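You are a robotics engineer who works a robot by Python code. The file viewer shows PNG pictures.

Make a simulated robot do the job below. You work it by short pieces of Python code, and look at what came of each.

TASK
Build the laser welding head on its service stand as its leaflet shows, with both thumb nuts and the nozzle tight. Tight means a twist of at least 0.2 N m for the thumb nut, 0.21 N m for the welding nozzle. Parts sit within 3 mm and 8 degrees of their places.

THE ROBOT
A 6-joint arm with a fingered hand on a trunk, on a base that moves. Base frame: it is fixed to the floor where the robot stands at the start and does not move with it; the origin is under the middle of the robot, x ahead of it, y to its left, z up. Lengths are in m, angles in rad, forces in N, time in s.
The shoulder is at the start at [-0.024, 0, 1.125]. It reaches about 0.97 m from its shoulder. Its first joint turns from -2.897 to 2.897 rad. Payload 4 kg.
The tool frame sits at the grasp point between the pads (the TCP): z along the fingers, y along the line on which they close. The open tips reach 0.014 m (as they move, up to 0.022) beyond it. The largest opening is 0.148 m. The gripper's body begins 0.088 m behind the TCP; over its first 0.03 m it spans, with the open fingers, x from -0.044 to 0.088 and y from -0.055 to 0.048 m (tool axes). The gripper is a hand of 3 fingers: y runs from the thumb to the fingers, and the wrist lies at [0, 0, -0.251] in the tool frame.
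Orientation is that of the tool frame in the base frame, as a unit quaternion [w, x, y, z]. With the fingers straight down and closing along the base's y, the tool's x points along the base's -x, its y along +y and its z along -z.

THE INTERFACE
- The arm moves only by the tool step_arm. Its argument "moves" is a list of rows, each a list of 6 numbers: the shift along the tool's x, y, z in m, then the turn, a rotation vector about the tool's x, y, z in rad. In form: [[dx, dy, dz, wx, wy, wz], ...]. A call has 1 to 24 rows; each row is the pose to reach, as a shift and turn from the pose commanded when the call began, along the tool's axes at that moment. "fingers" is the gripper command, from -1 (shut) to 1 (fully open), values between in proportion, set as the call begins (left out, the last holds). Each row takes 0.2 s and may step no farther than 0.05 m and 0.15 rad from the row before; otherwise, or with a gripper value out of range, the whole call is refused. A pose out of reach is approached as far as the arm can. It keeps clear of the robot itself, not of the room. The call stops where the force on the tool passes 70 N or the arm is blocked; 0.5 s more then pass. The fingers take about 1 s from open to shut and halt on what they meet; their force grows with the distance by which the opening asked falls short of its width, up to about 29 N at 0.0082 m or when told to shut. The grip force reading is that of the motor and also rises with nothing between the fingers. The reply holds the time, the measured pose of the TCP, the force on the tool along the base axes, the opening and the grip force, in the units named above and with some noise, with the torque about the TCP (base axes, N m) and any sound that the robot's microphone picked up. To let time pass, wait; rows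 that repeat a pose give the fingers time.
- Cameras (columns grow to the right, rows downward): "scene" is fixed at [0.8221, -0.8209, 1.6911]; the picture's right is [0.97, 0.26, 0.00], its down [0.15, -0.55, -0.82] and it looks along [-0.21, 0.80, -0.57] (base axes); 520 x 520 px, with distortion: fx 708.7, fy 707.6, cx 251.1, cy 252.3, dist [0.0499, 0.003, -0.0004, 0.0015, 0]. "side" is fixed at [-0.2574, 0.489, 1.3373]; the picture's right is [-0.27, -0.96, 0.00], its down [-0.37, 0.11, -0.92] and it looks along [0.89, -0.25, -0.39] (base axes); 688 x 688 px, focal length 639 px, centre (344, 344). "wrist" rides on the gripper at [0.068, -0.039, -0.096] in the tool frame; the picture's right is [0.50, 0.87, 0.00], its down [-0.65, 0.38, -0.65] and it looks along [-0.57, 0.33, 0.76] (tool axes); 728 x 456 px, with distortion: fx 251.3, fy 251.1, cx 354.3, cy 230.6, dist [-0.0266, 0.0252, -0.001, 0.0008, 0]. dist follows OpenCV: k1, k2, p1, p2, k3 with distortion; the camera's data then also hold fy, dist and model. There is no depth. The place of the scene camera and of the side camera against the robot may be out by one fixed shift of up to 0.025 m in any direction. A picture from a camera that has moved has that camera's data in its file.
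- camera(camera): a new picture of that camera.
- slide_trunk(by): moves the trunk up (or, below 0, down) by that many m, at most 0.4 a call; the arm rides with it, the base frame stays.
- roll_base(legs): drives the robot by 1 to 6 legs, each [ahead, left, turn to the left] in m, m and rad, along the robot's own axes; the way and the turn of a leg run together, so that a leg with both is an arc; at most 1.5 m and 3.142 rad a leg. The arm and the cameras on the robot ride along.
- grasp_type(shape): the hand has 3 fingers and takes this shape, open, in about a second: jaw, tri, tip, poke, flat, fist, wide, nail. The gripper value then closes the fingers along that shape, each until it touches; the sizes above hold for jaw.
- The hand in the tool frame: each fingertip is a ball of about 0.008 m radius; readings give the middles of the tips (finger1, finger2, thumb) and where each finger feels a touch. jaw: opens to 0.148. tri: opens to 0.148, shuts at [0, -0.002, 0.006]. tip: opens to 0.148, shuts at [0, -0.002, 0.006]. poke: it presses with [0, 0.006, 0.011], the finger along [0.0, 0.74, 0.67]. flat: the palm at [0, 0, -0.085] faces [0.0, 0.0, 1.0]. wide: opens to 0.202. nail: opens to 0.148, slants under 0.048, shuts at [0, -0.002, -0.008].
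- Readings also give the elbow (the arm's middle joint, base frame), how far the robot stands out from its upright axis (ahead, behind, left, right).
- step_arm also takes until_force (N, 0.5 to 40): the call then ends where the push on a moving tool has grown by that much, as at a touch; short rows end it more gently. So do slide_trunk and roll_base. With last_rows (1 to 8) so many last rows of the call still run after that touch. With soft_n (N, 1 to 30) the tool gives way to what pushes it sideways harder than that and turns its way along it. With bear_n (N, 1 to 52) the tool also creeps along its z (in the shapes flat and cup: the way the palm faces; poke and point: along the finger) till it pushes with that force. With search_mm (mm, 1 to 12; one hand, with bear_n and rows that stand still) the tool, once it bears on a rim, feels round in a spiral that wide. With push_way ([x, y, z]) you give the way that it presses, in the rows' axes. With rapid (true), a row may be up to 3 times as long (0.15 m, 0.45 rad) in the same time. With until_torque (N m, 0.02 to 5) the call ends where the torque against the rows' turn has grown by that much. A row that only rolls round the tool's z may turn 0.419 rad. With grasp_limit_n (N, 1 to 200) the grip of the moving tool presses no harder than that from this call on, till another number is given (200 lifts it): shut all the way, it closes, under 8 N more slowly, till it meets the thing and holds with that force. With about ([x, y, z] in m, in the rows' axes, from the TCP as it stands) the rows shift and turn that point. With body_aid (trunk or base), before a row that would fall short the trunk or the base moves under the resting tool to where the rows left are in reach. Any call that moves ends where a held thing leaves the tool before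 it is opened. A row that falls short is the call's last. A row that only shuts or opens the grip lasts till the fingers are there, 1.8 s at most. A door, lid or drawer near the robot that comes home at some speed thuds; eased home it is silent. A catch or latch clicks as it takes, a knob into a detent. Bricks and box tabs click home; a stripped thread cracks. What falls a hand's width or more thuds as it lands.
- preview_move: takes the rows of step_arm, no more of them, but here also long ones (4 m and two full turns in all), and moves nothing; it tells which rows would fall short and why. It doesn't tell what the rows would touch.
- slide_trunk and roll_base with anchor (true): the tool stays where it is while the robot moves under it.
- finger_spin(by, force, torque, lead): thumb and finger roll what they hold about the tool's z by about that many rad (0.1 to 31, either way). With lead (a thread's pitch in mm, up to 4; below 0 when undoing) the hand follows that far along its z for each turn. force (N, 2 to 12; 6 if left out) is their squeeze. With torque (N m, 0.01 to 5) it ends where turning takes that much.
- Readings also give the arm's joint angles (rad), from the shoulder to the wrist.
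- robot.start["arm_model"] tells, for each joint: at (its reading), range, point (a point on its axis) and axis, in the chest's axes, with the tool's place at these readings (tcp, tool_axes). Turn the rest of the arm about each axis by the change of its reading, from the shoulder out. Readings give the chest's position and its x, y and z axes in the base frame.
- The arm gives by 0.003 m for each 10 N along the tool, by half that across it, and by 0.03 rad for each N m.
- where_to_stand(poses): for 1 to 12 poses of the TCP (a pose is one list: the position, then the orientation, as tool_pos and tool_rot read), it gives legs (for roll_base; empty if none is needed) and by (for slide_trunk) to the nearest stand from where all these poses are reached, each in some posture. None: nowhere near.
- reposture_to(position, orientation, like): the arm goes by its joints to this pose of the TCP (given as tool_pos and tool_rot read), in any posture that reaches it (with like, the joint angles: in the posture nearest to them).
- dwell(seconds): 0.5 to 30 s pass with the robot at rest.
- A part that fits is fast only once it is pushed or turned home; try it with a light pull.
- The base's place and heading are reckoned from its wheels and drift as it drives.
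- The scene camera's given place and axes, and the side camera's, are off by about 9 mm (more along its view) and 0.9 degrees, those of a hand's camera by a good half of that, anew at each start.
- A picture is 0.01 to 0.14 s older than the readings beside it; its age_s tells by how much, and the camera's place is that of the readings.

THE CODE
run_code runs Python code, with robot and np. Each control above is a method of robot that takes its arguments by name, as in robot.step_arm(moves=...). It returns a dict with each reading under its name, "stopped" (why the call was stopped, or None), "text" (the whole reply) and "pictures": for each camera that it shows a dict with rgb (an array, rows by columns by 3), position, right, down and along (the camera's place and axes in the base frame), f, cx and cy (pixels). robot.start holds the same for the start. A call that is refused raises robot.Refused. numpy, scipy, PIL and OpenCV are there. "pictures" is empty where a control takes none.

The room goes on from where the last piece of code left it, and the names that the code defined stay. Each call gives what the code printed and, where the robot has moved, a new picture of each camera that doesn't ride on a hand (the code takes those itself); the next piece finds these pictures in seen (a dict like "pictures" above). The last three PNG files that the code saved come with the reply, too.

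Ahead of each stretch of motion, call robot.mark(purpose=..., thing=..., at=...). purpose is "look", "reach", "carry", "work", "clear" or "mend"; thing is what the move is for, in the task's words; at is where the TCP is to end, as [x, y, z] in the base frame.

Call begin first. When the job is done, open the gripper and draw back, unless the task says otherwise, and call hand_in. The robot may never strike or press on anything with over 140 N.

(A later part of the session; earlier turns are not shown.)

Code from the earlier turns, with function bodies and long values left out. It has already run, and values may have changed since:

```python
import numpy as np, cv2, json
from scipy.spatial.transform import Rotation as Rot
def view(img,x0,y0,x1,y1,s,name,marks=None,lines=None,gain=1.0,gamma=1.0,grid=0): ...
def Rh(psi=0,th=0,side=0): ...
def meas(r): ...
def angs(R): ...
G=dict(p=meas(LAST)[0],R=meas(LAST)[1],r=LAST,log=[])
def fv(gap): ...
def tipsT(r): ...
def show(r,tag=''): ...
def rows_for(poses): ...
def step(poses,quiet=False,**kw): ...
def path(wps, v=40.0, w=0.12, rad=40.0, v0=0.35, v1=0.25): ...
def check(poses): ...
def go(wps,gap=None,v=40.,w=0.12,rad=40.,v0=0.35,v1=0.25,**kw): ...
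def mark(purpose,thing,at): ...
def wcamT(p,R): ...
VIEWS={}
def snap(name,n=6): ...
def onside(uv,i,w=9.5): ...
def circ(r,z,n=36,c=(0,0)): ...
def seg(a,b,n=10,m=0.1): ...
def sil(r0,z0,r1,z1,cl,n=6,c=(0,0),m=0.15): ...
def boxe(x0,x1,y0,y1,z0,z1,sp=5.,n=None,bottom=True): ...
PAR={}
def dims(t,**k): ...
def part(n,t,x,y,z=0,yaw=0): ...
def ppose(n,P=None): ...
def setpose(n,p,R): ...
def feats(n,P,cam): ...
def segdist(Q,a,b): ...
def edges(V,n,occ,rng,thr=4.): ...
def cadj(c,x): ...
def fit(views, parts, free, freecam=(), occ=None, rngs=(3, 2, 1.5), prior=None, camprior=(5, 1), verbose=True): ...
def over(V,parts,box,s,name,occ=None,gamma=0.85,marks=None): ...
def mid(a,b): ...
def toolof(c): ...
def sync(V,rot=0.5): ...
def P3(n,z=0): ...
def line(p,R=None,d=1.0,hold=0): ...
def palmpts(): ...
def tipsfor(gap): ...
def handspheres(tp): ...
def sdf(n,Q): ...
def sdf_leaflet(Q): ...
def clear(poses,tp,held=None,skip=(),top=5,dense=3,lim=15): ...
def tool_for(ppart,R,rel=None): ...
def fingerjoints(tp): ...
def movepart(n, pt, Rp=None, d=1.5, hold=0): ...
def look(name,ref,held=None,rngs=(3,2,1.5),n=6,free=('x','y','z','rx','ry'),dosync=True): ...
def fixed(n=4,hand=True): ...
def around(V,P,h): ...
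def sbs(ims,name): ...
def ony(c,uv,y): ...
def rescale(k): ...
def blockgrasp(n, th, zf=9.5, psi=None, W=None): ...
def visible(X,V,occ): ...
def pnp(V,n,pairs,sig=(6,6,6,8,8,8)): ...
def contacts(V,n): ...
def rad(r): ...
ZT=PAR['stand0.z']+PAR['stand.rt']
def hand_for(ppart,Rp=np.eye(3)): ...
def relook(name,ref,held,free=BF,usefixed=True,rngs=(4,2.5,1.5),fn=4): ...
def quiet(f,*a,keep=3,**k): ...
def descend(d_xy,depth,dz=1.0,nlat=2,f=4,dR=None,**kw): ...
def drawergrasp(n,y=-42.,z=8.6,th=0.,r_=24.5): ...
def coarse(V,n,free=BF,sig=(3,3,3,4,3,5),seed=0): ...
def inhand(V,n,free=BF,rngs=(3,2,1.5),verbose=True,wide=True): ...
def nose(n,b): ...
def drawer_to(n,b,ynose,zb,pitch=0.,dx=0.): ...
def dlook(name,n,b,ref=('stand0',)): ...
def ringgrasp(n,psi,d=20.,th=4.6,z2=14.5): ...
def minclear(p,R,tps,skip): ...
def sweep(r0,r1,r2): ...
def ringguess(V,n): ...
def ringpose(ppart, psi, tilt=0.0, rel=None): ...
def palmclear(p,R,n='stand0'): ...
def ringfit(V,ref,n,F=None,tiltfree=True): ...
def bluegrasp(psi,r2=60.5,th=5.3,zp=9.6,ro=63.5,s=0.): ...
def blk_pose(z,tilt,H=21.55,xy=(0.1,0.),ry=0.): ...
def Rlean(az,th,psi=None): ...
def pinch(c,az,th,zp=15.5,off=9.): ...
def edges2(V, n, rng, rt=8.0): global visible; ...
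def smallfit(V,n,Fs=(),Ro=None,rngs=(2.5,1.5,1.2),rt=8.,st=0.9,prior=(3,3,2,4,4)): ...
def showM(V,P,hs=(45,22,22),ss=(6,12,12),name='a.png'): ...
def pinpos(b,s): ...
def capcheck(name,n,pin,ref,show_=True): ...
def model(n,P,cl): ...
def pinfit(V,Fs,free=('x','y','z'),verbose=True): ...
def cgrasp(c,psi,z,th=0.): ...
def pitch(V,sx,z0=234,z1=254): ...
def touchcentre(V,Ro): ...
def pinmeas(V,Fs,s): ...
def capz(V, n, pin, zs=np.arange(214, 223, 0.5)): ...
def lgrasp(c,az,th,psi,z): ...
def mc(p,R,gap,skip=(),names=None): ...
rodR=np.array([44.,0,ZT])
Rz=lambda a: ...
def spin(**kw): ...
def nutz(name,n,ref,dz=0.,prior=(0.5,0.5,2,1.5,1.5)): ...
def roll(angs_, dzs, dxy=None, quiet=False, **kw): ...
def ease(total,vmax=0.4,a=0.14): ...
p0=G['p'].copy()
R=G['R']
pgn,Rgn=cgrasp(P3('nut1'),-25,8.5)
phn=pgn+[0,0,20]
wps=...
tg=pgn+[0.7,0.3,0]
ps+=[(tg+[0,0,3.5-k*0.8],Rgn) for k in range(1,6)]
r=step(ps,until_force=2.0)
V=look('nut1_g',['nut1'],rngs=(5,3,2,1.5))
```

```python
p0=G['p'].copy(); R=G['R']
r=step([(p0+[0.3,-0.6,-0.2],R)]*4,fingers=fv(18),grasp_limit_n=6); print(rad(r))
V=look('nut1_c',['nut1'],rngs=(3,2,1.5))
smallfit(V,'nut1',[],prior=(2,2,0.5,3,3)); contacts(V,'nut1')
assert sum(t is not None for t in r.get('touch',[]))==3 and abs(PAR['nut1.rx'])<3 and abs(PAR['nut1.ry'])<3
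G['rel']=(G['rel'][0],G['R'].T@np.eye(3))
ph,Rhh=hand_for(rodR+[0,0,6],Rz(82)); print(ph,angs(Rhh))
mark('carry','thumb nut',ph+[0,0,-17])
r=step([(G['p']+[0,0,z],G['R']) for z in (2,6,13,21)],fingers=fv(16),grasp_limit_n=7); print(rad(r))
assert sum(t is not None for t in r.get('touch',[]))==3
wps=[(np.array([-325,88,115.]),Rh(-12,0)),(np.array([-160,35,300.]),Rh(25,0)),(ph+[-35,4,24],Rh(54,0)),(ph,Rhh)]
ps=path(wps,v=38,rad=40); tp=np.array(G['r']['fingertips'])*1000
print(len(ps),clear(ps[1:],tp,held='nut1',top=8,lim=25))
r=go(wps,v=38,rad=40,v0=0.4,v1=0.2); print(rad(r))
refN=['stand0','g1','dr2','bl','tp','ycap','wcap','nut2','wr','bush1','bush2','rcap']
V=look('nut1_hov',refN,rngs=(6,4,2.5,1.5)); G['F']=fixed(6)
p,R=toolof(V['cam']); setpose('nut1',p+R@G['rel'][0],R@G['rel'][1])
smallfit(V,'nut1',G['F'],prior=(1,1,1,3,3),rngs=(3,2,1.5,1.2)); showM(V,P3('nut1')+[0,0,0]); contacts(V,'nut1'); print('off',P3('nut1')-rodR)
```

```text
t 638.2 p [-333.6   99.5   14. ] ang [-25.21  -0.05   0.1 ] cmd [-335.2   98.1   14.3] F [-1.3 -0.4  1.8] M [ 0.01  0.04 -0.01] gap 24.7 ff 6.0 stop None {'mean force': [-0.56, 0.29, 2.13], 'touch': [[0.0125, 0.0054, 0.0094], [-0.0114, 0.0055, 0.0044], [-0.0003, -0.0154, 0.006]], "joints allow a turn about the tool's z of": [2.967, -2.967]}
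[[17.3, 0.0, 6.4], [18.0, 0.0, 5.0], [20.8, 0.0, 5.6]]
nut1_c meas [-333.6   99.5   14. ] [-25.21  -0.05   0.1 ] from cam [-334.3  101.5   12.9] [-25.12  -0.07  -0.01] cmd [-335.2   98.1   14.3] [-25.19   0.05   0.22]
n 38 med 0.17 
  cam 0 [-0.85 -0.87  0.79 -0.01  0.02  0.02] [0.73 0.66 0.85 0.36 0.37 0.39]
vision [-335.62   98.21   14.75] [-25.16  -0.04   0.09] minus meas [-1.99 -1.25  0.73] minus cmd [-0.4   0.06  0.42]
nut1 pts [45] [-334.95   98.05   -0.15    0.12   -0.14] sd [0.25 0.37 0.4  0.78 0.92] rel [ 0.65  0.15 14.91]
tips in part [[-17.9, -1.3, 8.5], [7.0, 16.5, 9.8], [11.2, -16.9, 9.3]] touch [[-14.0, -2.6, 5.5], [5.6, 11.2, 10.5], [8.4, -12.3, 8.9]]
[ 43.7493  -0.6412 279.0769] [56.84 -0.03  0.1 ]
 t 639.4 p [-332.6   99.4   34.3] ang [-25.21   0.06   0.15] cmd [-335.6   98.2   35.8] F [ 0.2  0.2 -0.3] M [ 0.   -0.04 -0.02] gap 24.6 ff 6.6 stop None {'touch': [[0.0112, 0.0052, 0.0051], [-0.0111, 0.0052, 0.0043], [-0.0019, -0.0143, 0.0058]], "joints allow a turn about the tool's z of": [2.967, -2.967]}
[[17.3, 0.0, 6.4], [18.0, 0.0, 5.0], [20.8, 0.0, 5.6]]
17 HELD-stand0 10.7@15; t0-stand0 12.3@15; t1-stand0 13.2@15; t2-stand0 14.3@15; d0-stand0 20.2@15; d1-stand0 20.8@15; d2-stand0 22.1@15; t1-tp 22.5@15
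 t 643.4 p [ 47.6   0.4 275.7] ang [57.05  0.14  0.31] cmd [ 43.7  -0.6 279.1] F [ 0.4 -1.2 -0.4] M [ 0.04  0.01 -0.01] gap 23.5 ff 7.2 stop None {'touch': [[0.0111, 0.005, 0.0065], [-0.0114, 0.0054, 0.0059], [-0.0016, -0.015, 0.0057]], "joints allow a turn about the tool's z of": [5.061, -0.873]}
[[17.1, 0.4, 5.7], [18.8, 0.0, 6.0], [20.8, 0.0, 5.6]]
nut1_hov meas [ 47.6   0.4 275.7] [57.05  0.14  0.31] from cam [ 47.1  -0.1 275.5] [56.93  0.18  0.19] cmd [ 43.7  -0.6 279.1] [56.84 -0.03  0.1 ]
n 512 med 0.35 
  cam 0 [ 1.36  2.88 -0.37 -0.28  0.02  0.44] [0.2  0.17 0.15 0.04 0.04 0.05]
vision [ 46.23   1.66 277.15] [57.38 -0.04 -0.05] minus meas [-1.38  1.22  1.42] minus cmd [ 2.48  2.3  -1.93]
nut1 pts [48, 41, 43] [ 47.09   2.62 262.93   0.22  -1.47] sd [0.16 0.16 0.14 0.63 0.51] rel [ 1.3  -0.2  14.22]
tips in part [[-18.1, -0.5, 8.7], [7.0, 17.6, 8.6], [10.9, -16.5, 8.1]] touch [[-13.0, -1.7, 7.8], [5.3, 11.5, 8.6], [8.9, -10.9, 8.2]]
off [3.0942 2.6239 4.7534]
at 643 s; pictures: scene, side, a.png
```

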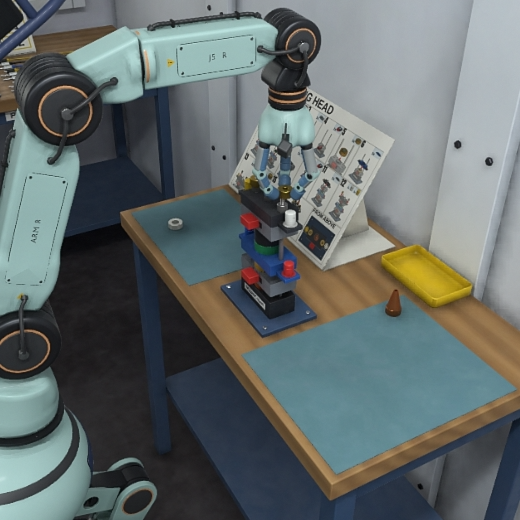

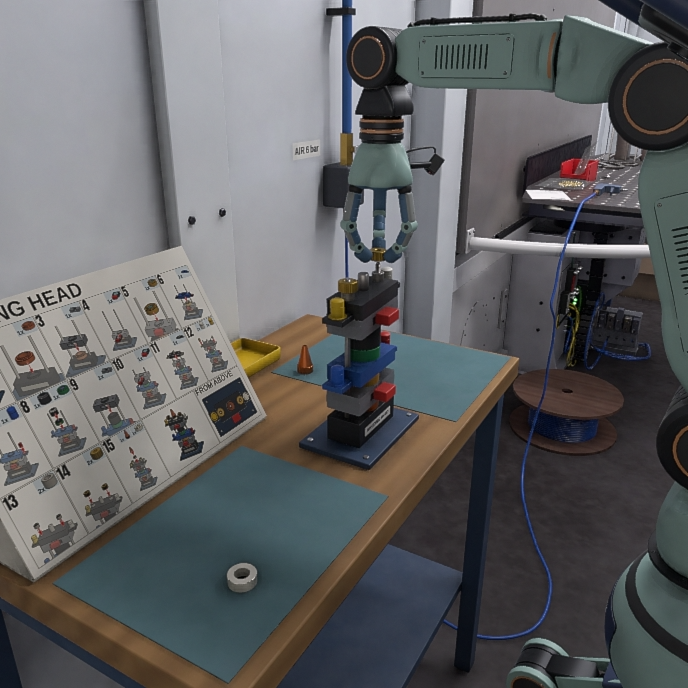

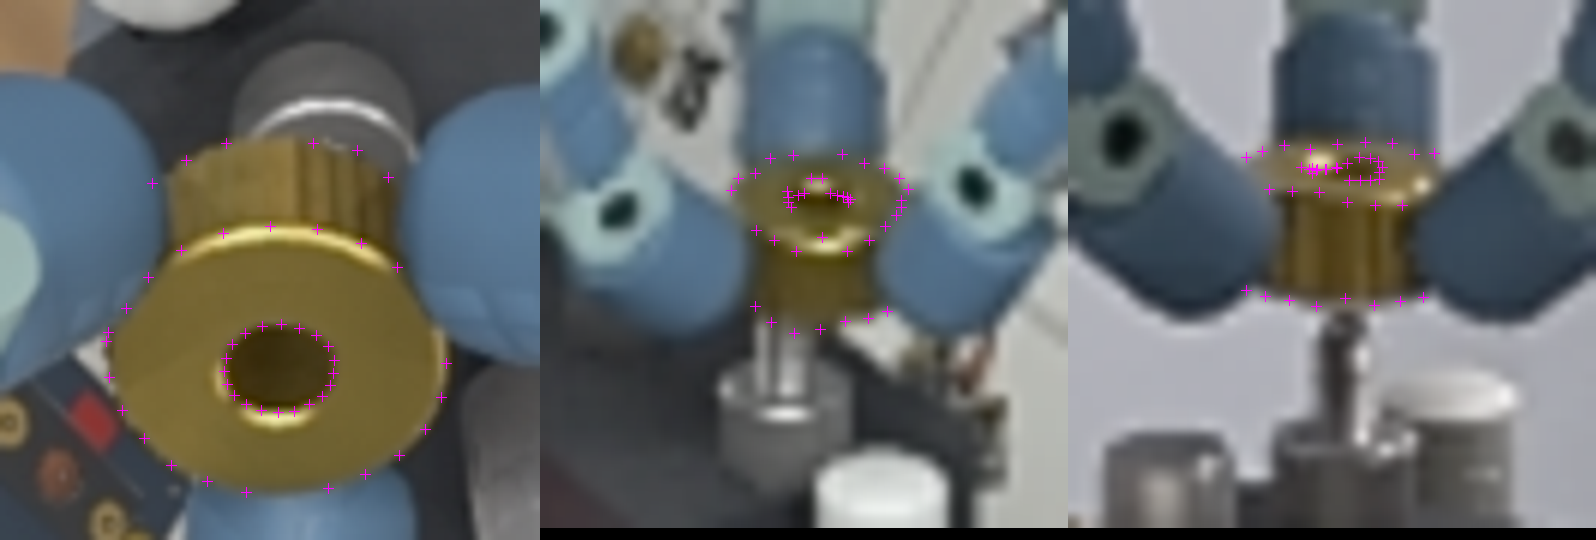

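```python
pp,Rp=ppose('nut1'); tgt=pp+(rodR+[0,0.4,0]-pp)*[0.7,0.7,0]; tgt[2]=ZT+2.0
r=step(movepart('nut1',tgt,None,d=1.8,hold=1),until_force=3)
V=capcheck('nut1_h2','nut1',rodR,refN)
```

```text
t 644.3 p [ 45.9   0.3 271.2] ang [57.05  0.09  0.21] cmd [ 44.1   0.1 274.4] F [ 0.5 -0.1  0. ] M [-0.01  0.01  0.01] gap 23.8 ff 6.7 stop None {'touch': [[0.0109, 0.0055, 0.0055], [-0.0122, 0.0053, 0.0055], [-0.0018, -0.0145, 0.0065]], "joints allow a turn about the tool's z of": [5.061, -0.873]}
nut1_h2 meas [ 45.9   0.3 271.2] [57.05  0.09  0.21] from cam [ 45.2   0.9 272.3] [56.99  0.19  0.21] cmd [ 44.1   0.1 274.4] [57.16  0.03  0.07]
n 489 med 0.36 
  cam 0 [-0.27  1.49  0.42 -0.07 -0.21  0.46] [0.2  0.16 0.15 0.03 0.04 0.05]
vision [ 44.41   1.21 273.5 ] [57.53 -0.11  0.23] minus meas [-1.51  0.94  2.27] minus cmd [ 0.35  1.11 -0.89]
nut1 pts [48, 40, 41] [ 45.37   2.32 259.29   0.7   -1.81] sd [0.15 0.16 0.13 0.66 0.5 ] rel [ 1.4  -0.19 14.22]
off [1.37 2.32 1.12] palm 100.3
at 644 s; pictures: scene, side, a.png
```

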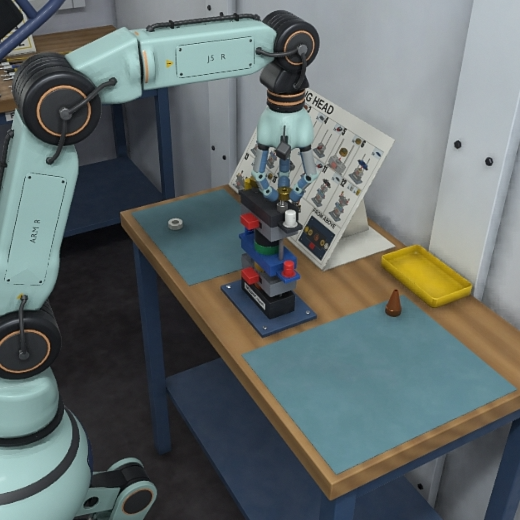

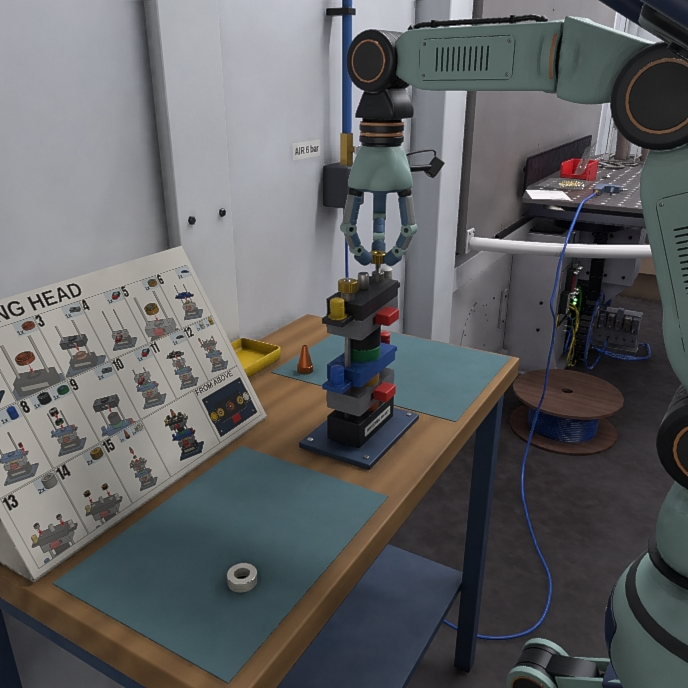

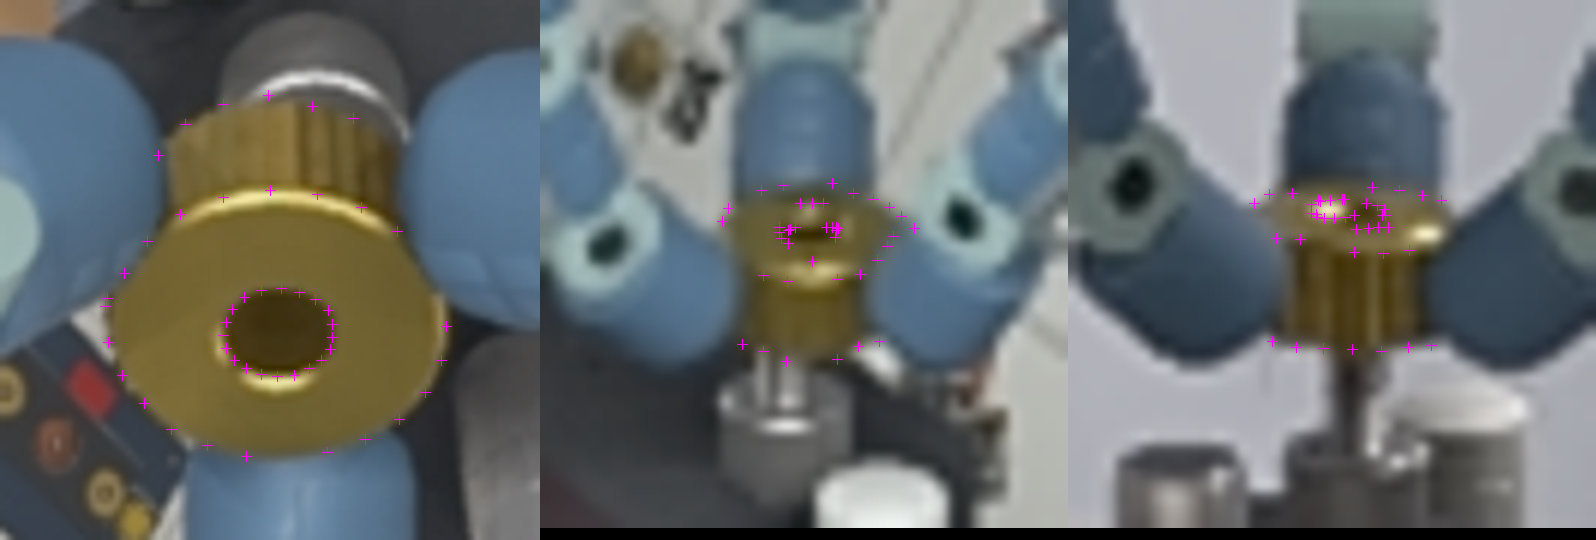

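```python
p0=G['p'].copy(); R=G['R']
r=step([(p0+[-0.7,-1.0,0.2],R),(p0+[-1.2,-1.8,0.2],R),(p0+[-1.2,-1.8,0.2],R)],until_force=3)
V=capcheck('nut1_h3','nut1',rodR,refN)
```

```text
t 645.1 p [ 44.   -2.4 273. ] ang [57.05  0.14  0.31] cmd [ 43.2  -0.6 273.7] F [-0.1 -0.1 -0.1] M [-0.01 -0.01  0.01] gap 23.8 ff 6.6 stop None {'touch': [[0.0118, 0.0054, 0.0049], [-0.0119, 0.0053, 0.0058], [-0.0006, -0.0151, 0.0064]], "joints allow a turn about the tool's z of": [5.061, -0.873]}
nut1_h3 meas [ 44.   -2.4 273. ] [57.05  0.14  0.31] from cam [ 43.9  -1.3 272.9] [57.02  0.19  0.2 ] cmd [ 43.2  -0.6 273.7] [57.3 -0.   0.2]
n 504 med 0.45 
  cam 0 [1.02 0.33 1.07 0.   0.16 0.32] [0.19 0.17 0.15 0.04 0.04 0.05]
vision [ 44.06  -1.08 274.64] [57.44  0.24  0.15] minus meas [0.03 1.29 1.61] minus cmd [ 0.85 -0.49  0.94]
nut1 pts [49, 41, 43] [ 44.45   0.75 259.73   0.47  -0.63] sd [0.16 0.17 0.13 0.6  0.53] rel [ 1.71  0.59 14.91]
off [0.45 0.75 1.56] palm 101.5
at 645 s; pictures: scene, side, a.png
```

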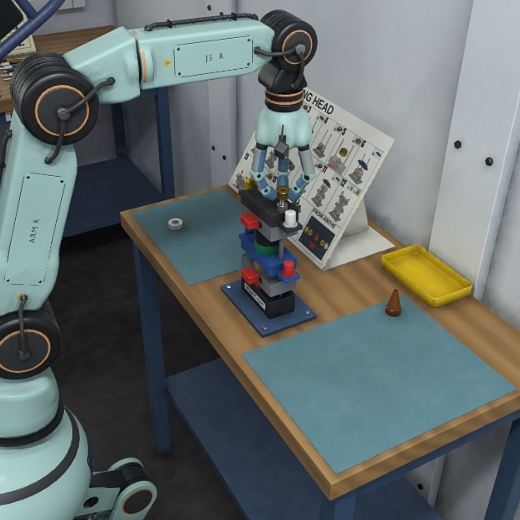

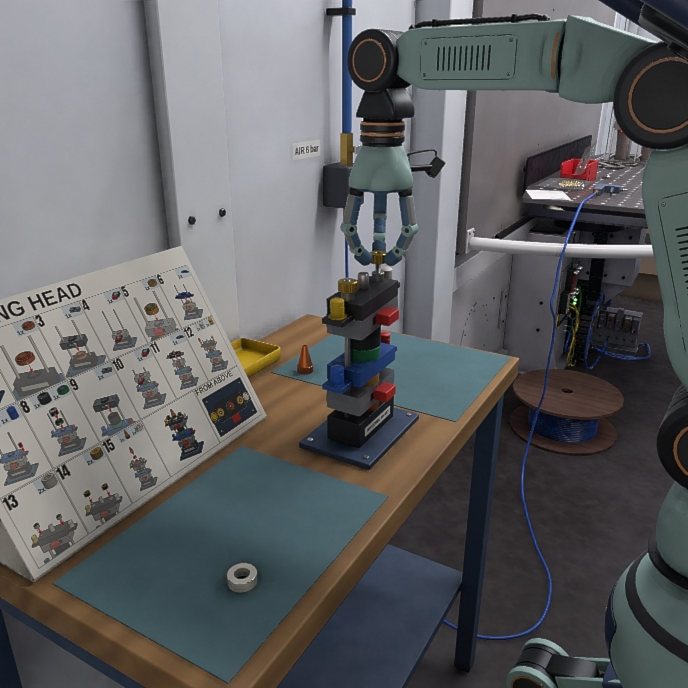

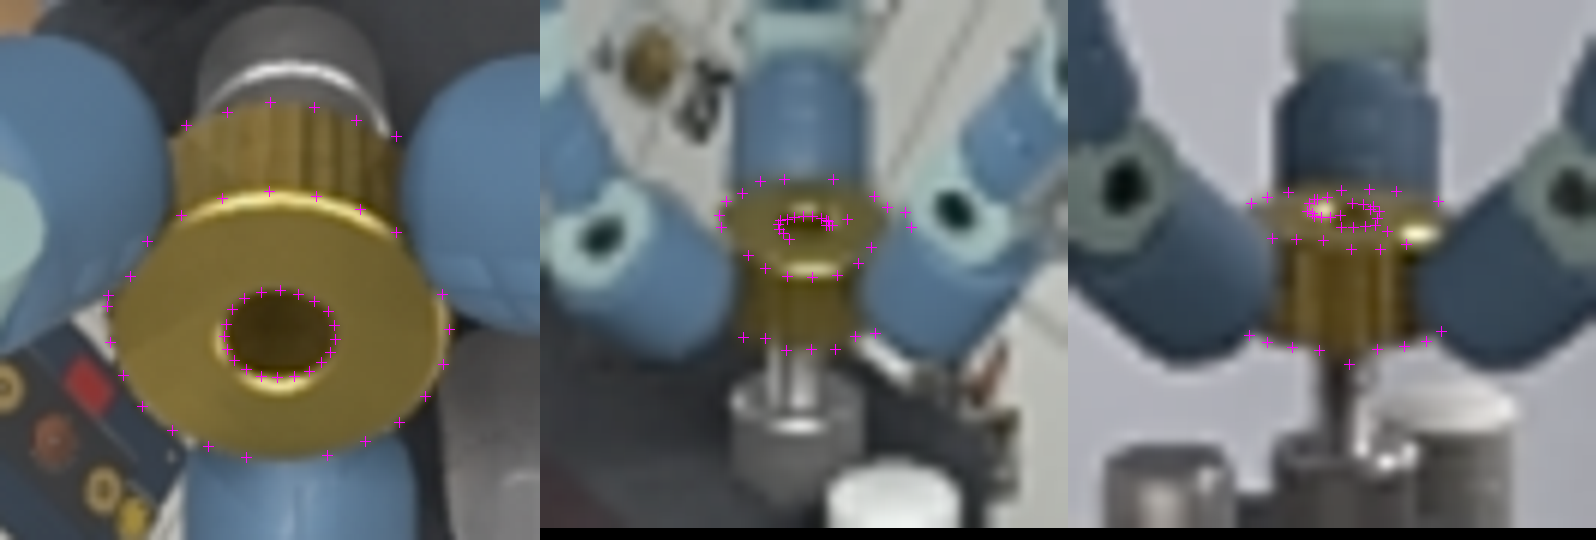

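```python
p0=G['p'].copy(); R=G['R']; d=np.array([-0.3,-0.4,0])
zs=[0.6,1.4,2.2,3.0,4.0,5.2,6.6,8,9.4,10.8,11.8,12.6,13.4,14.2,15,15.8,16.6]
r=step([(p0+d+[0,0,-z],R) for z in zs],until_force=2.5); print(rad(r))
V=capcheck('nut1_d','nut1',rodR,refN); contacts(V,'nut1')
```

```text
t 648.3 p [ 43.3  -1.2 260.1] ang [57.05  0.14  0.31] cmd [ 43.3  -1.2 260.1] F [-0.3 -0.5 -1.7] M [-0.01  0.01  0.01] gap 23.5 ff 6.9 stop stopped in row 13: the force on the tool changed by as much as was asked; the commanded pose now lies on the row's line, as far along as the tool got {'touch': [[0.0105, 0.0063, 0.0064], [-0.0118, 0.0045, 0.0063], [-0.0011, -0.0148, 0.0055]], "joints allow a turn about the tool's z of": [5.061, -0.873], 'stopped in row 13': "the force on the tool changed by as much as was asked; the commanded pose now lies on the row's line, as far along as the tool got"}
[[17.2, -0.0, 6.4], [19.9, 0.3, 5.5], [20.8, 0.0, 5.6]]
nut1_d meas [ 43.3  -1.2 260.1] [57.05  0.14  0.31] from cam [ 42.7  -3.2 259.7] [57.03  0.16  0.21] cmd [ 43.3  -1.2 260.1] [57.05  0.14  0.31]
n 467 med 0.39 
  cam 0 [-0.64  1.29  1.19 -0.16 -0.17  0.43] [0.18 0.16 0.15 0.04 0.04 0.05]
vision [ 42.54  -1.05 260.96] [57.48 -0.08  0.24] minus meas [-0.78  0.2   0.83] minus cmd [-0.78  0.2   0.83]
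nut1 pts [50, 38, 42] [ 43.64   0.39 246.9   -0.2   -0.62] sd [0.15 0.16 0.12 0.62 0.51] rel [ 1.74 -0.13 14.06]
off [ -0.36   0.39 -11.27] palm 87.8
tips in part [[-18.7, -0.7, 7.6], [7.2, 18.7, 8.7], [10.3, -16.3, 8.4]] touch [[-13.8, -0.0, 7.6], [5.6, 11.2, 7.9], [7.8, -10.7, 8.5]]
at 648 s; pictures: scene, side, a.png
```

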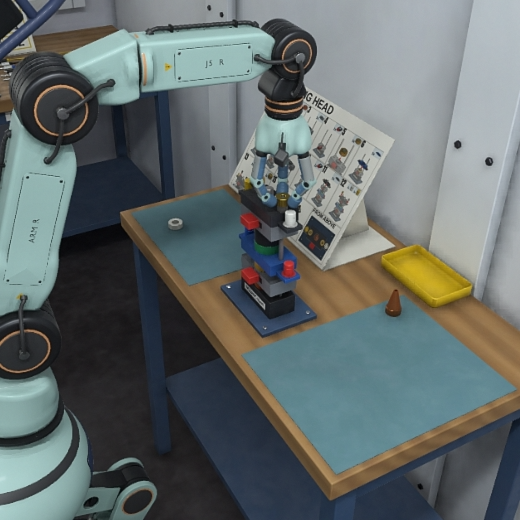

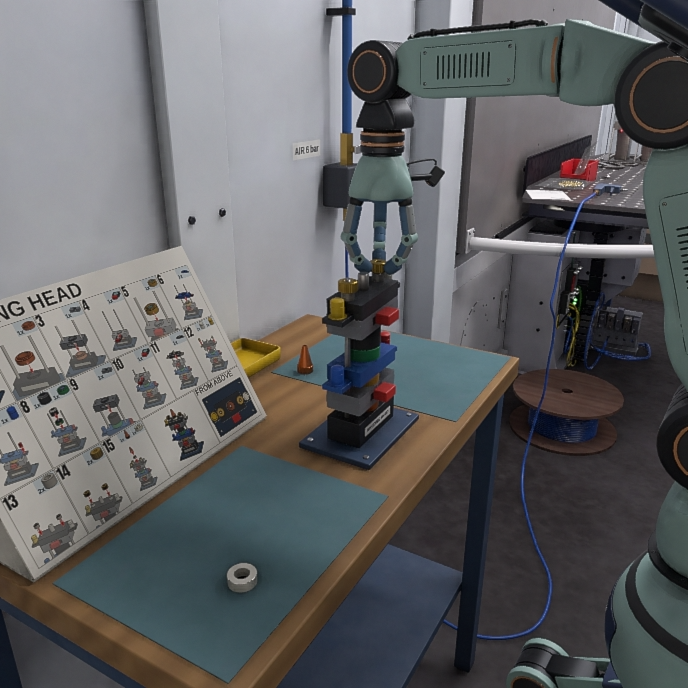

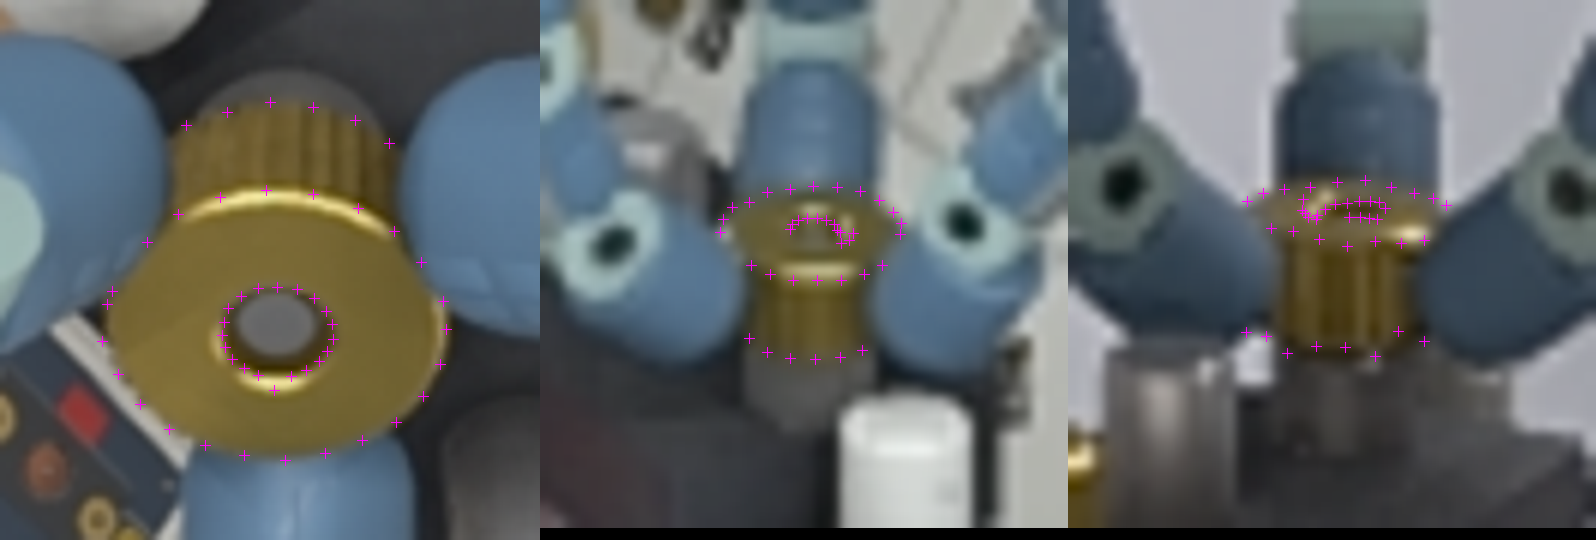

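```python
def stroke(A,lead,rel=None,hold=0,**kw):
    R0=G['R'].copy(); p0=G['p'].copy(); rel=np.zeros(3) if rel is None else np.r_[rel[:2],0.]; A=np.r_[np.zeros(hold),A]
    rows=[list((rel-Rot.from_rotvec([0,0,a]).apply(rel)+[0,0,a*lead/6.283])/1000)+[0,0,float(a)] for a in A]
    r=robot.step_arm(moves=rows,**kw); G['r']=r
    if r['stopped']: G['p'],G['R']=meas(r)
    else: G['p']=p0+R0@(np.array(rows[-1][:3])*1000); G['R']=R0@Rot.from_rotvec([0,0,A[-1]]).as_matrix()
    G['log'].append((G['p'].copy(),G['R'].copy(),{k:v for k,v in r.items() if k!='pictures'})); show(r); return r
mark('work','thumb nut',G['p']+[0,0,-5])
relN=G['rel'][0]*0.8; cN=G['p']+G['R']@np.r_[relN[:2],0]; print(cN)
r=stroke(ease(np.radians(277),vmax=0.36,a=0.12),1.25,relN,until_torque=0.1); print(rad(r))
V=nutz('nut1_s1','nut1',refN,-0.95); G.pop('rel')
```

```text
[ 43.3831   0.0695 260.9613]
 t 651.9 p [ 45.5  -2.  259.8] ang [139.57   0.08   0.14] cmd [ 44.4  -0.9 260. ] F [ 2.2  2.4 -2.5] M [0.01 0.01 0.06] gap 23.5 ff 7.3 stop None {'touch': [[0.0116, 0.007, 0.0062], [-0.0105, 0.006, 0.0057], [-0.0008, -0.0152, 0.0057]], "joints allow a turn about the tool's z of": [0.175, -5.585]}
[[18.1, 0.0, 5.9], [18.3, 0.7, 6.2], [20.1, 0.3, 6.2]]
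nut1_s1 meas [ 45.5  -2.  259.8] [139.57   0.08   0.14] from cam [ 46.4  -2.4 259.1] [139.5    0.05   0.06] cmd [ 44.4  -0.9 260. ] [140.26  -0.25   0.07]
n 429 med 0.38 
  cam 0 [0.06 0.07 1.35 0.18 0.29 0.01] [0.15 0.16 0.12 0.04 0.04 0.05]
vision [ 44.63  -1.08 261.19] [139.79   0.01   0.43] minus meas [-0.89  0.92  1.37] minus cmd [ 0.24 -0.18  1.2 ]
nut1 pts [46, 29, 34] [ 44.13   0.1  246.31   0.52   0.15] sd [0.16 0.15 0.16 0.65 0.6 ] rel [ 1.03 -0.58 14.89]
tips in part [[-1.9, -18.7, 9.0], [-16.0, 10.0, 8.8], [17.0, 8.3, 8.6]] touch [[-1.9, -14.1, 8.7], [-11.1, 6.0, 9.3], [12.2, 7.1, 9.2]]
at 652 s; pictures: scene, side, a.png
```

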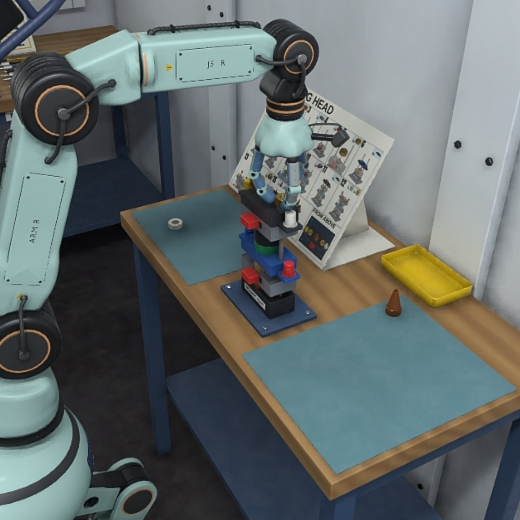

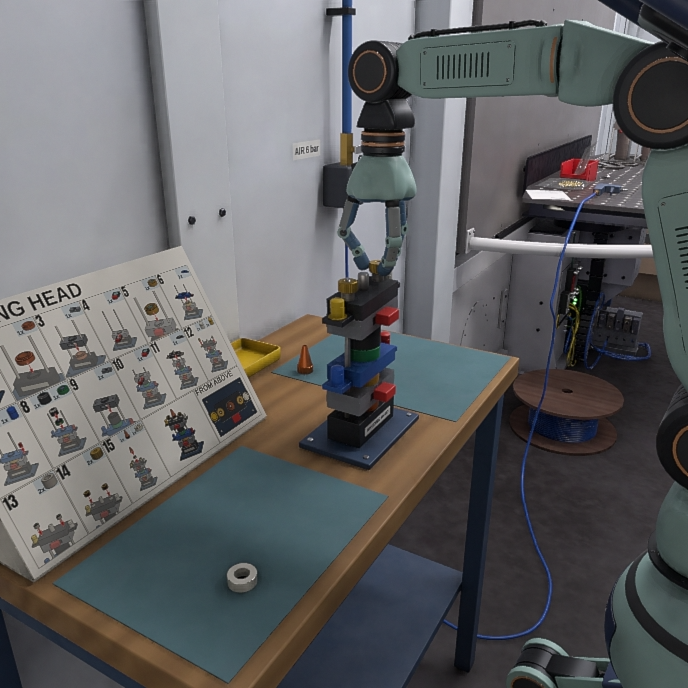

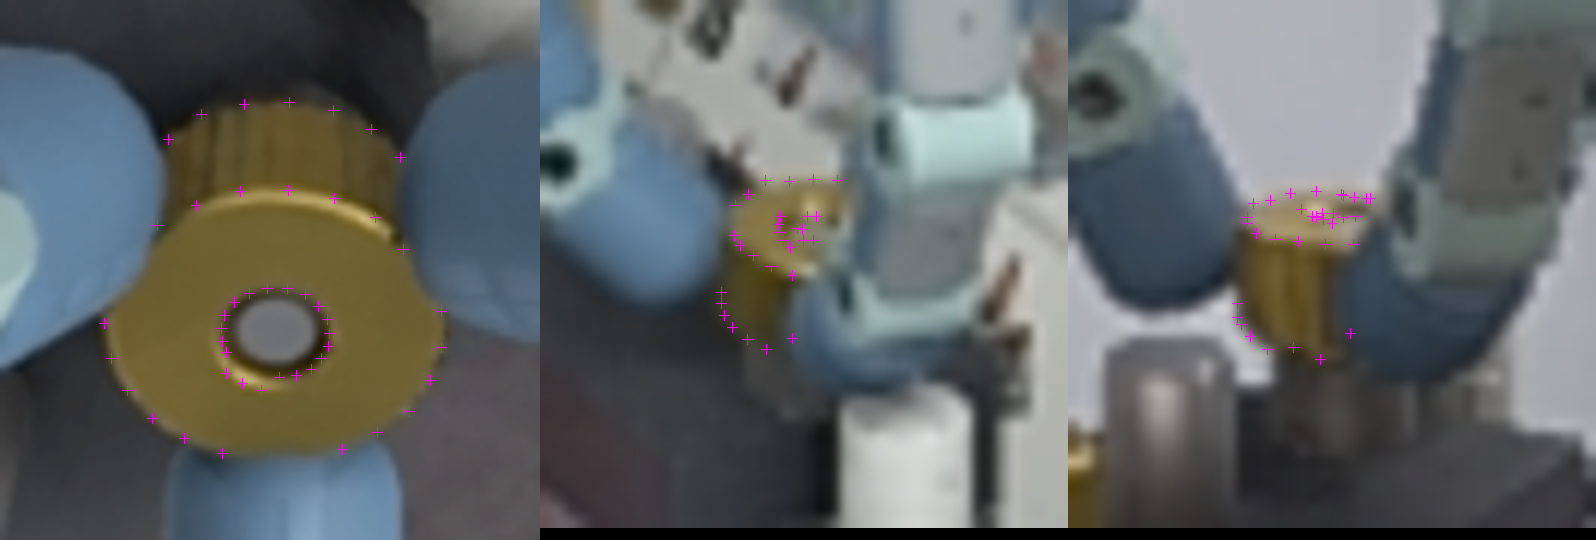

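```python
def back(deg,lift,dxy=None,dz_end=0.,gap=35):
    A=np.r_[0,0,0,ease(-np.radians(deg),vmax=0.41,a=0.14)]; n=len(A)
    dz=np.r_[0,0,-lift*0.6,np.full(n-5,-lift),-lift*0.4,dz_end]
    return roll(A,dz,dxy=dxy,fingers=fv(gap),grasp_limit_n=200)
for k in range(3):
    r=back(312,2.5 if k<2 else 3.5,dxy=[-0.2,1.0] if k==0 else None,dz_end=0.3 if k==0 else 0.); print(rad(r))
    if r['stopped'] or any(t is not None for t in r.get('touch',[])): break
    r=stroke(ease(np.radians(312),vmax=0.38,a=0.13),1.25,hold=3,fingers=fv(16),grasp_limit_n=8,until_torque=0.13); print(rad(r))
    if r['stopped']: break
V=nutz('nut1_s2','nut1',refN,-3.2); G.pop('rel')
```

```text
t 656.7 p [ 44.6  -1.7 260.8] ang [92.28  0.04  0.34] cmd [ 44.4  -0.1 260.9] F [-0.2  0.1 -0.1] M [-0.01 -0.01  0.02] gap 35.3 ff 0.1 stop None {"joints allow a turn about the tool's z of": [5.585, -0.175]}
[[25.1, -0.5, 5.6], [25.1, 0.3, 5.7], [25.5, 0.2, 5.3]]
 t 661.5 p [ 45.4  -1.9 258.8] ang [139.82  -0.25   0.04] cmd [ 44.4  -0.1 259.8] F [0.1 0.  0. ] M [-0.04 -0.01  0.04] gap 25.0 ff 8.0 stop None {'touch': [[0.0109, 0.006, 0.0041], [-0.0116, 0.0052, 0.0044], [-0.0004, -0.0149, 0.0051]], "joints allow a turn about the tool's z of": [0.175, -5.585]}
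[[18.3, 1.0, 5.2], [17.2, 0.2, 5.5], [20.1, 0.1, 4.9]]
 t 666.4 p [ 44.2  -1.7 259.7] ang [92.21  0.    0.  ] cmd [ 44.4  -0.1 259.8] F [-0.4  0.3 -0.4] M [-0.03  0.03  0.01] gap 36.4 ff 0.2 stop None {"joints allow a turn about the tool's z of": [5.585, -0.175]}
[[25.0, -0.5, 4.6], [25.2, -0.2, 5.5], [25.0, 0.1, 5.9]]
 t 671.5 p [ 44.7  -2.1 257.1] ang [139.46  -0.36   0.01] cmd [ 44.4  -0.1 258.7] F [ 3.   1.7 -0.4] M [0.04 0.01 0.03] gap 26.2 ff 7.9 stop None {'touch': [[0.0102, 0.0068, 0.0048], [-0.0107, 0.0054, 0.0051], [0.0001, -0.0146, 0.0042]], "joints allow a turn about the tool's z of": [0.175, -5.585]}
[[19.1, -0.2, 5.5], [17.4, 0.1, 4.3], [20.6, 0.0, 4.2]]
Traceback (most recent call last):
  File "code272", line 6, in <module>
    r=back(312,2.5 if k<2 else 3.5,dxy=[-0.2,1.0] if k==0 else None,dz_end=0.3 if k==0 else 0.); print(rad(r))
  File "code272", line 4, in back
    return roll(A,dz,dxy=dxy,fingers=fv(gap),grasp_limit_n=200)
  File "code261", line 5, in roll
    r=robot.step_arm(moves=rows,**kw); G['r']=r
Refused: row 18 steps farther than a row can; nothing moved
at 672 s; pictures: scene, side
```

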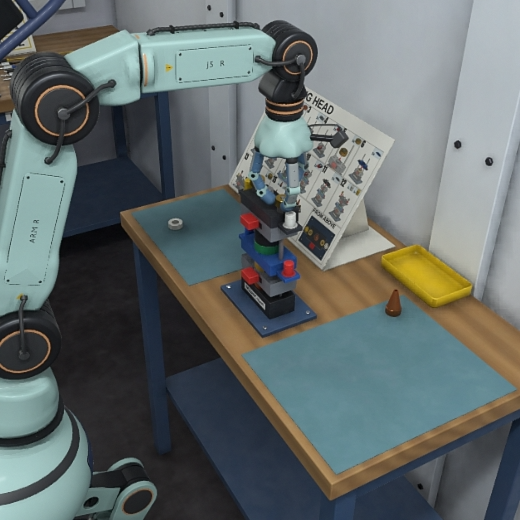

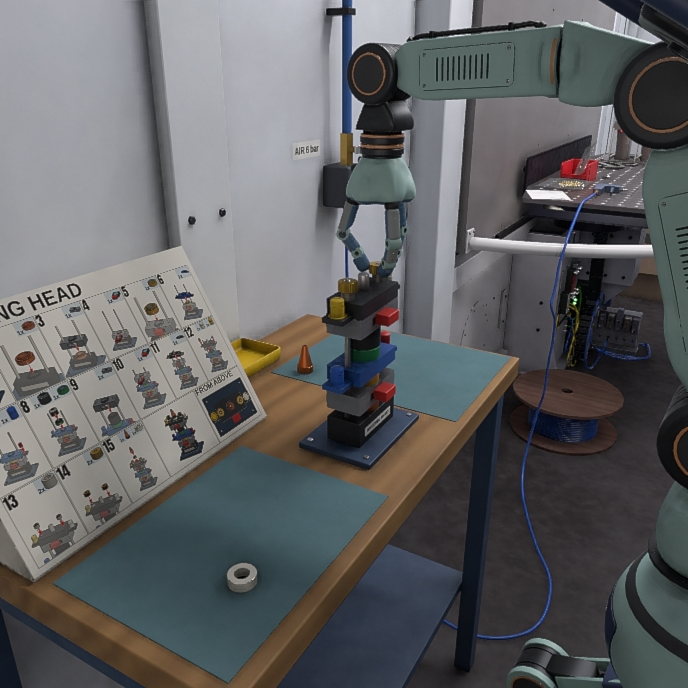

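```python
def back(deg,lift,dxy=None,dz_end=0.,gap=35):
    A=np.r_[0,0,0,ease(-np.radians(deg),vmax=0.41,a=0.14)]; n=len(A); k=np.arange(n)
    dz=-np.minimum(lift,np.minimum(1.6*np.maximum(k-1,0),1.6*(n-1-k)-dz_end))
    return roll(A,dz,dxy=dxy,fingers=fv(gap),grasp_limit_n=200)
for k in range(2):
    r=back(283,4.0,dxy=[0.3,0.2] if k==0 else None,dz_end=0.4 if k==0 else 0.); print(rad(r))
    if r['stopped'] or any(t is not None for t in r.get('touch',[])): break
    r=stroke(ease(np.radians(283),vmax=0.38,a=0.13),1.25,hold=3,fingers=fv(16),grasp_limit_n=8,until_torque=0.13); print(rad(r))
    if r['stopped']: break
V=nutz('nut1_s2','nut1',refN,-4.2); G.pop('rel')
```

```text
t 676.5 p [ 44.6   0.4 258.5] ang [62.79  0.    0.  ] cmd [ 44.7   0.1 258.3] F [ 0.3 -0.3 -0.4] M [0.02 0.01 0.  ] gap 34.4 ff 0.1 stop None {"joints allow a turn about the tool's z of": [5.236, -0.698]}
[[24.3, 0.3, 6.4], [25.8, 0.5, 5.8], [24.5, -0.3, 5.8]]
 t 681.2 p [ 43.5  -0.9 256.2] ang [139.82  -0.07   0.22] cmd [ 44.7   0.1 257.3] F [0.5 3.7 0.2] M [0.05 0.01 0.05] gap 22.4 ff 8.0 stop None {'touch': [[0.0121, 0.0049, 0.0047], [-0.0109, 0.0055, 0.0055], [-0.0009, -0.0139, 0.0062]], "joints allow a turn about the tool's z of": [0.175, -5.585]}
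[[18.5, -0.5, 4.7], [17.9, 1.1, 5.4], [19.4, -0.4, 6.2]]
 t 685.9 p [ 44.5  -1.8 256.9] ang [63.2   0.3   0.13] cmd [ 44.7   0.1 257.3] F [-0.1 -0.4 -0.2] M [0.03 0.03 0.03] gap 33.4 ff 0.1 stop None {"joints allow a turn about the tool's z of": [5.236, -0.698]}
[[24.8, -0.8, 6.4], [25.1, 0.4, 5.6], [25.5, 0.2, 5.9]]
 t 689.9 p [ 43.4   1.2 254.8] ang [-132.45   -0.17   -0.3 ] cmd [ 43.4   1.2 254.8] F [-1.5  4.6  0.7] M [-0.01 -0.    0.18] gap 22.2 ff 7.9 stop stopped in row 14: the torque grew by the amount asked; the commanded pose is now the measured one {'touch': [[0.0111, 0.0052, 0.0053], [-0.011, 0.0091, 0.005], [-0.0015, -0.0124, 0.0052]], "joints allow a turn about the tool's z of": [1.745, -4.189], 'stopped in row 14': 'the torque grew by the amount asked; the commanded pose is now the measured one'}
[[14.4, -3.5, 5.7], [18.8, -4.2, 4.6], [16.6, -0.3, 5.8]]
nut1_s2 meas [ 43.4   1.2 254.8] [-132.45   -0.17   -0.3 ] from cam [ 45.    1.3 255.5] [-132.4    -0.09   -0.34] cmd [ 43.4   1.2 254.8] [-132.45   -0.17   -0.3 ]
n 246 med 0.53 
  cam 0 [-2.16  0.94  2.86 -0.14 -0.04  1.09] [0.22 0.13 0.15 0.04 0.08 0.08]
vision [ 42.54   2.89 257.97] [-131.34   -0.02   -0.24] minus meas [-0.89  1.73  3.15] minus cmd [-0.89  1.73  3.15]
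nut1 pts [29, 17, 26] [ 45.37   0.49 241.12  -1.77   2.24] sd [0.31 0.27 0.24 1.   1.16] rel [ 0.    3.71 16.85]
tips in part [[16.2, 6.0, 11.6], [-5.4, -14.5, 12.6], [-5.9, 18.3, 10.2]] touch [[13.9, 3.7, 12.0], [-4.3, -9.5, 12.0], [-5.2, 14.0, 11.0]]
at 690 s; pictures: scene, side, a.png
```

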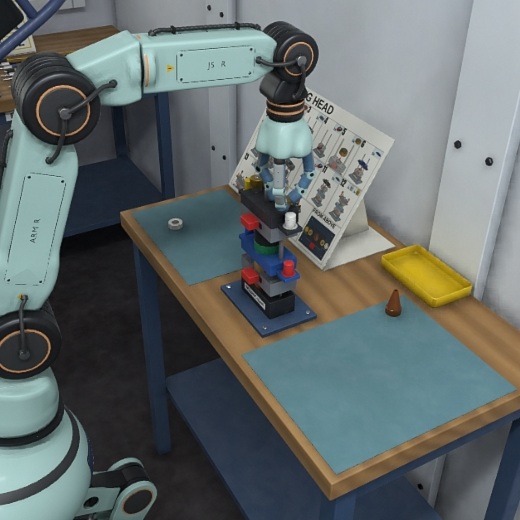

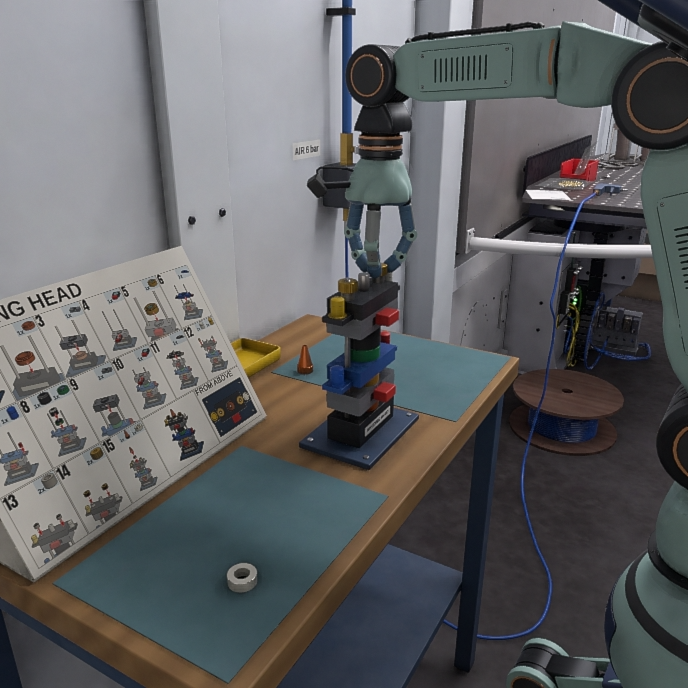

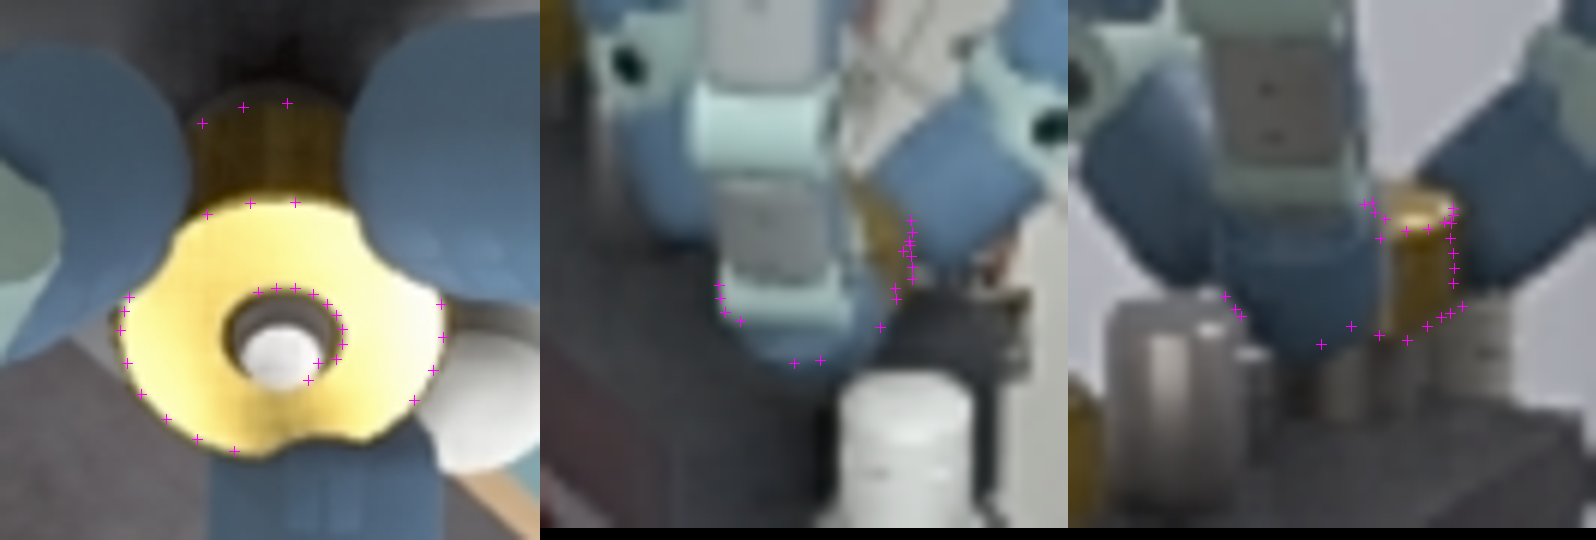

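```python
G['p']=meas(G['r'])[0]+[-0.8,0.5,1.6]
A=np.r_[0,0,0.07*np.arange(1,21)]
r=roll(A,A*0.2,dxy=[-0.3,1.2],fingers=-1,grasp_limit_n=20,until_torque=0.14); print(rad(r))
W=snap('nut1_t1'); 
ims=[view(X['img'],*around(X,P,45),6,None,gamma=0.8) for X,P in ((VIEWS['nut2_t1'],[-44,0,250]),(VIEWS['nut1_s2'],[44,0,250]),(W,[44,0,250]))]; sbs(ims,'a.png')
```

```text
t 695.6 p [ 46.5   1.8 255.1] ang [147.4   -0.3    0.13] cmd [ 42.3   2.9 256.1] F [7.4 1.  0.8] M [-0.    0.03  0.24] gap 21.5 ff 20.0 stop None {'touch': [[0.0093, 0.0057, 0.0044], [-0.0128, 0.0089, 0.005], [-0.0007, -0.0129, 0.0045]], "joints allow a turn about the tool's z of": [0.349, -5.585]}
[[15.0, -0.0, 5.0], [17.6, -2.3, 4.7], [16.6, -0.3, 5.8]]
nut1_t1 meas [ 46.5   1.8 255.1] [147.4   -0.3    0.13] from cam [ 47.9   1.8 254.8] [147.43  -0.38  -0.03] cmd [ 42.3   2.9 256.1] [147.9   -0.28   0.03]
at 696 s; pictures: scene, side, a.png
```

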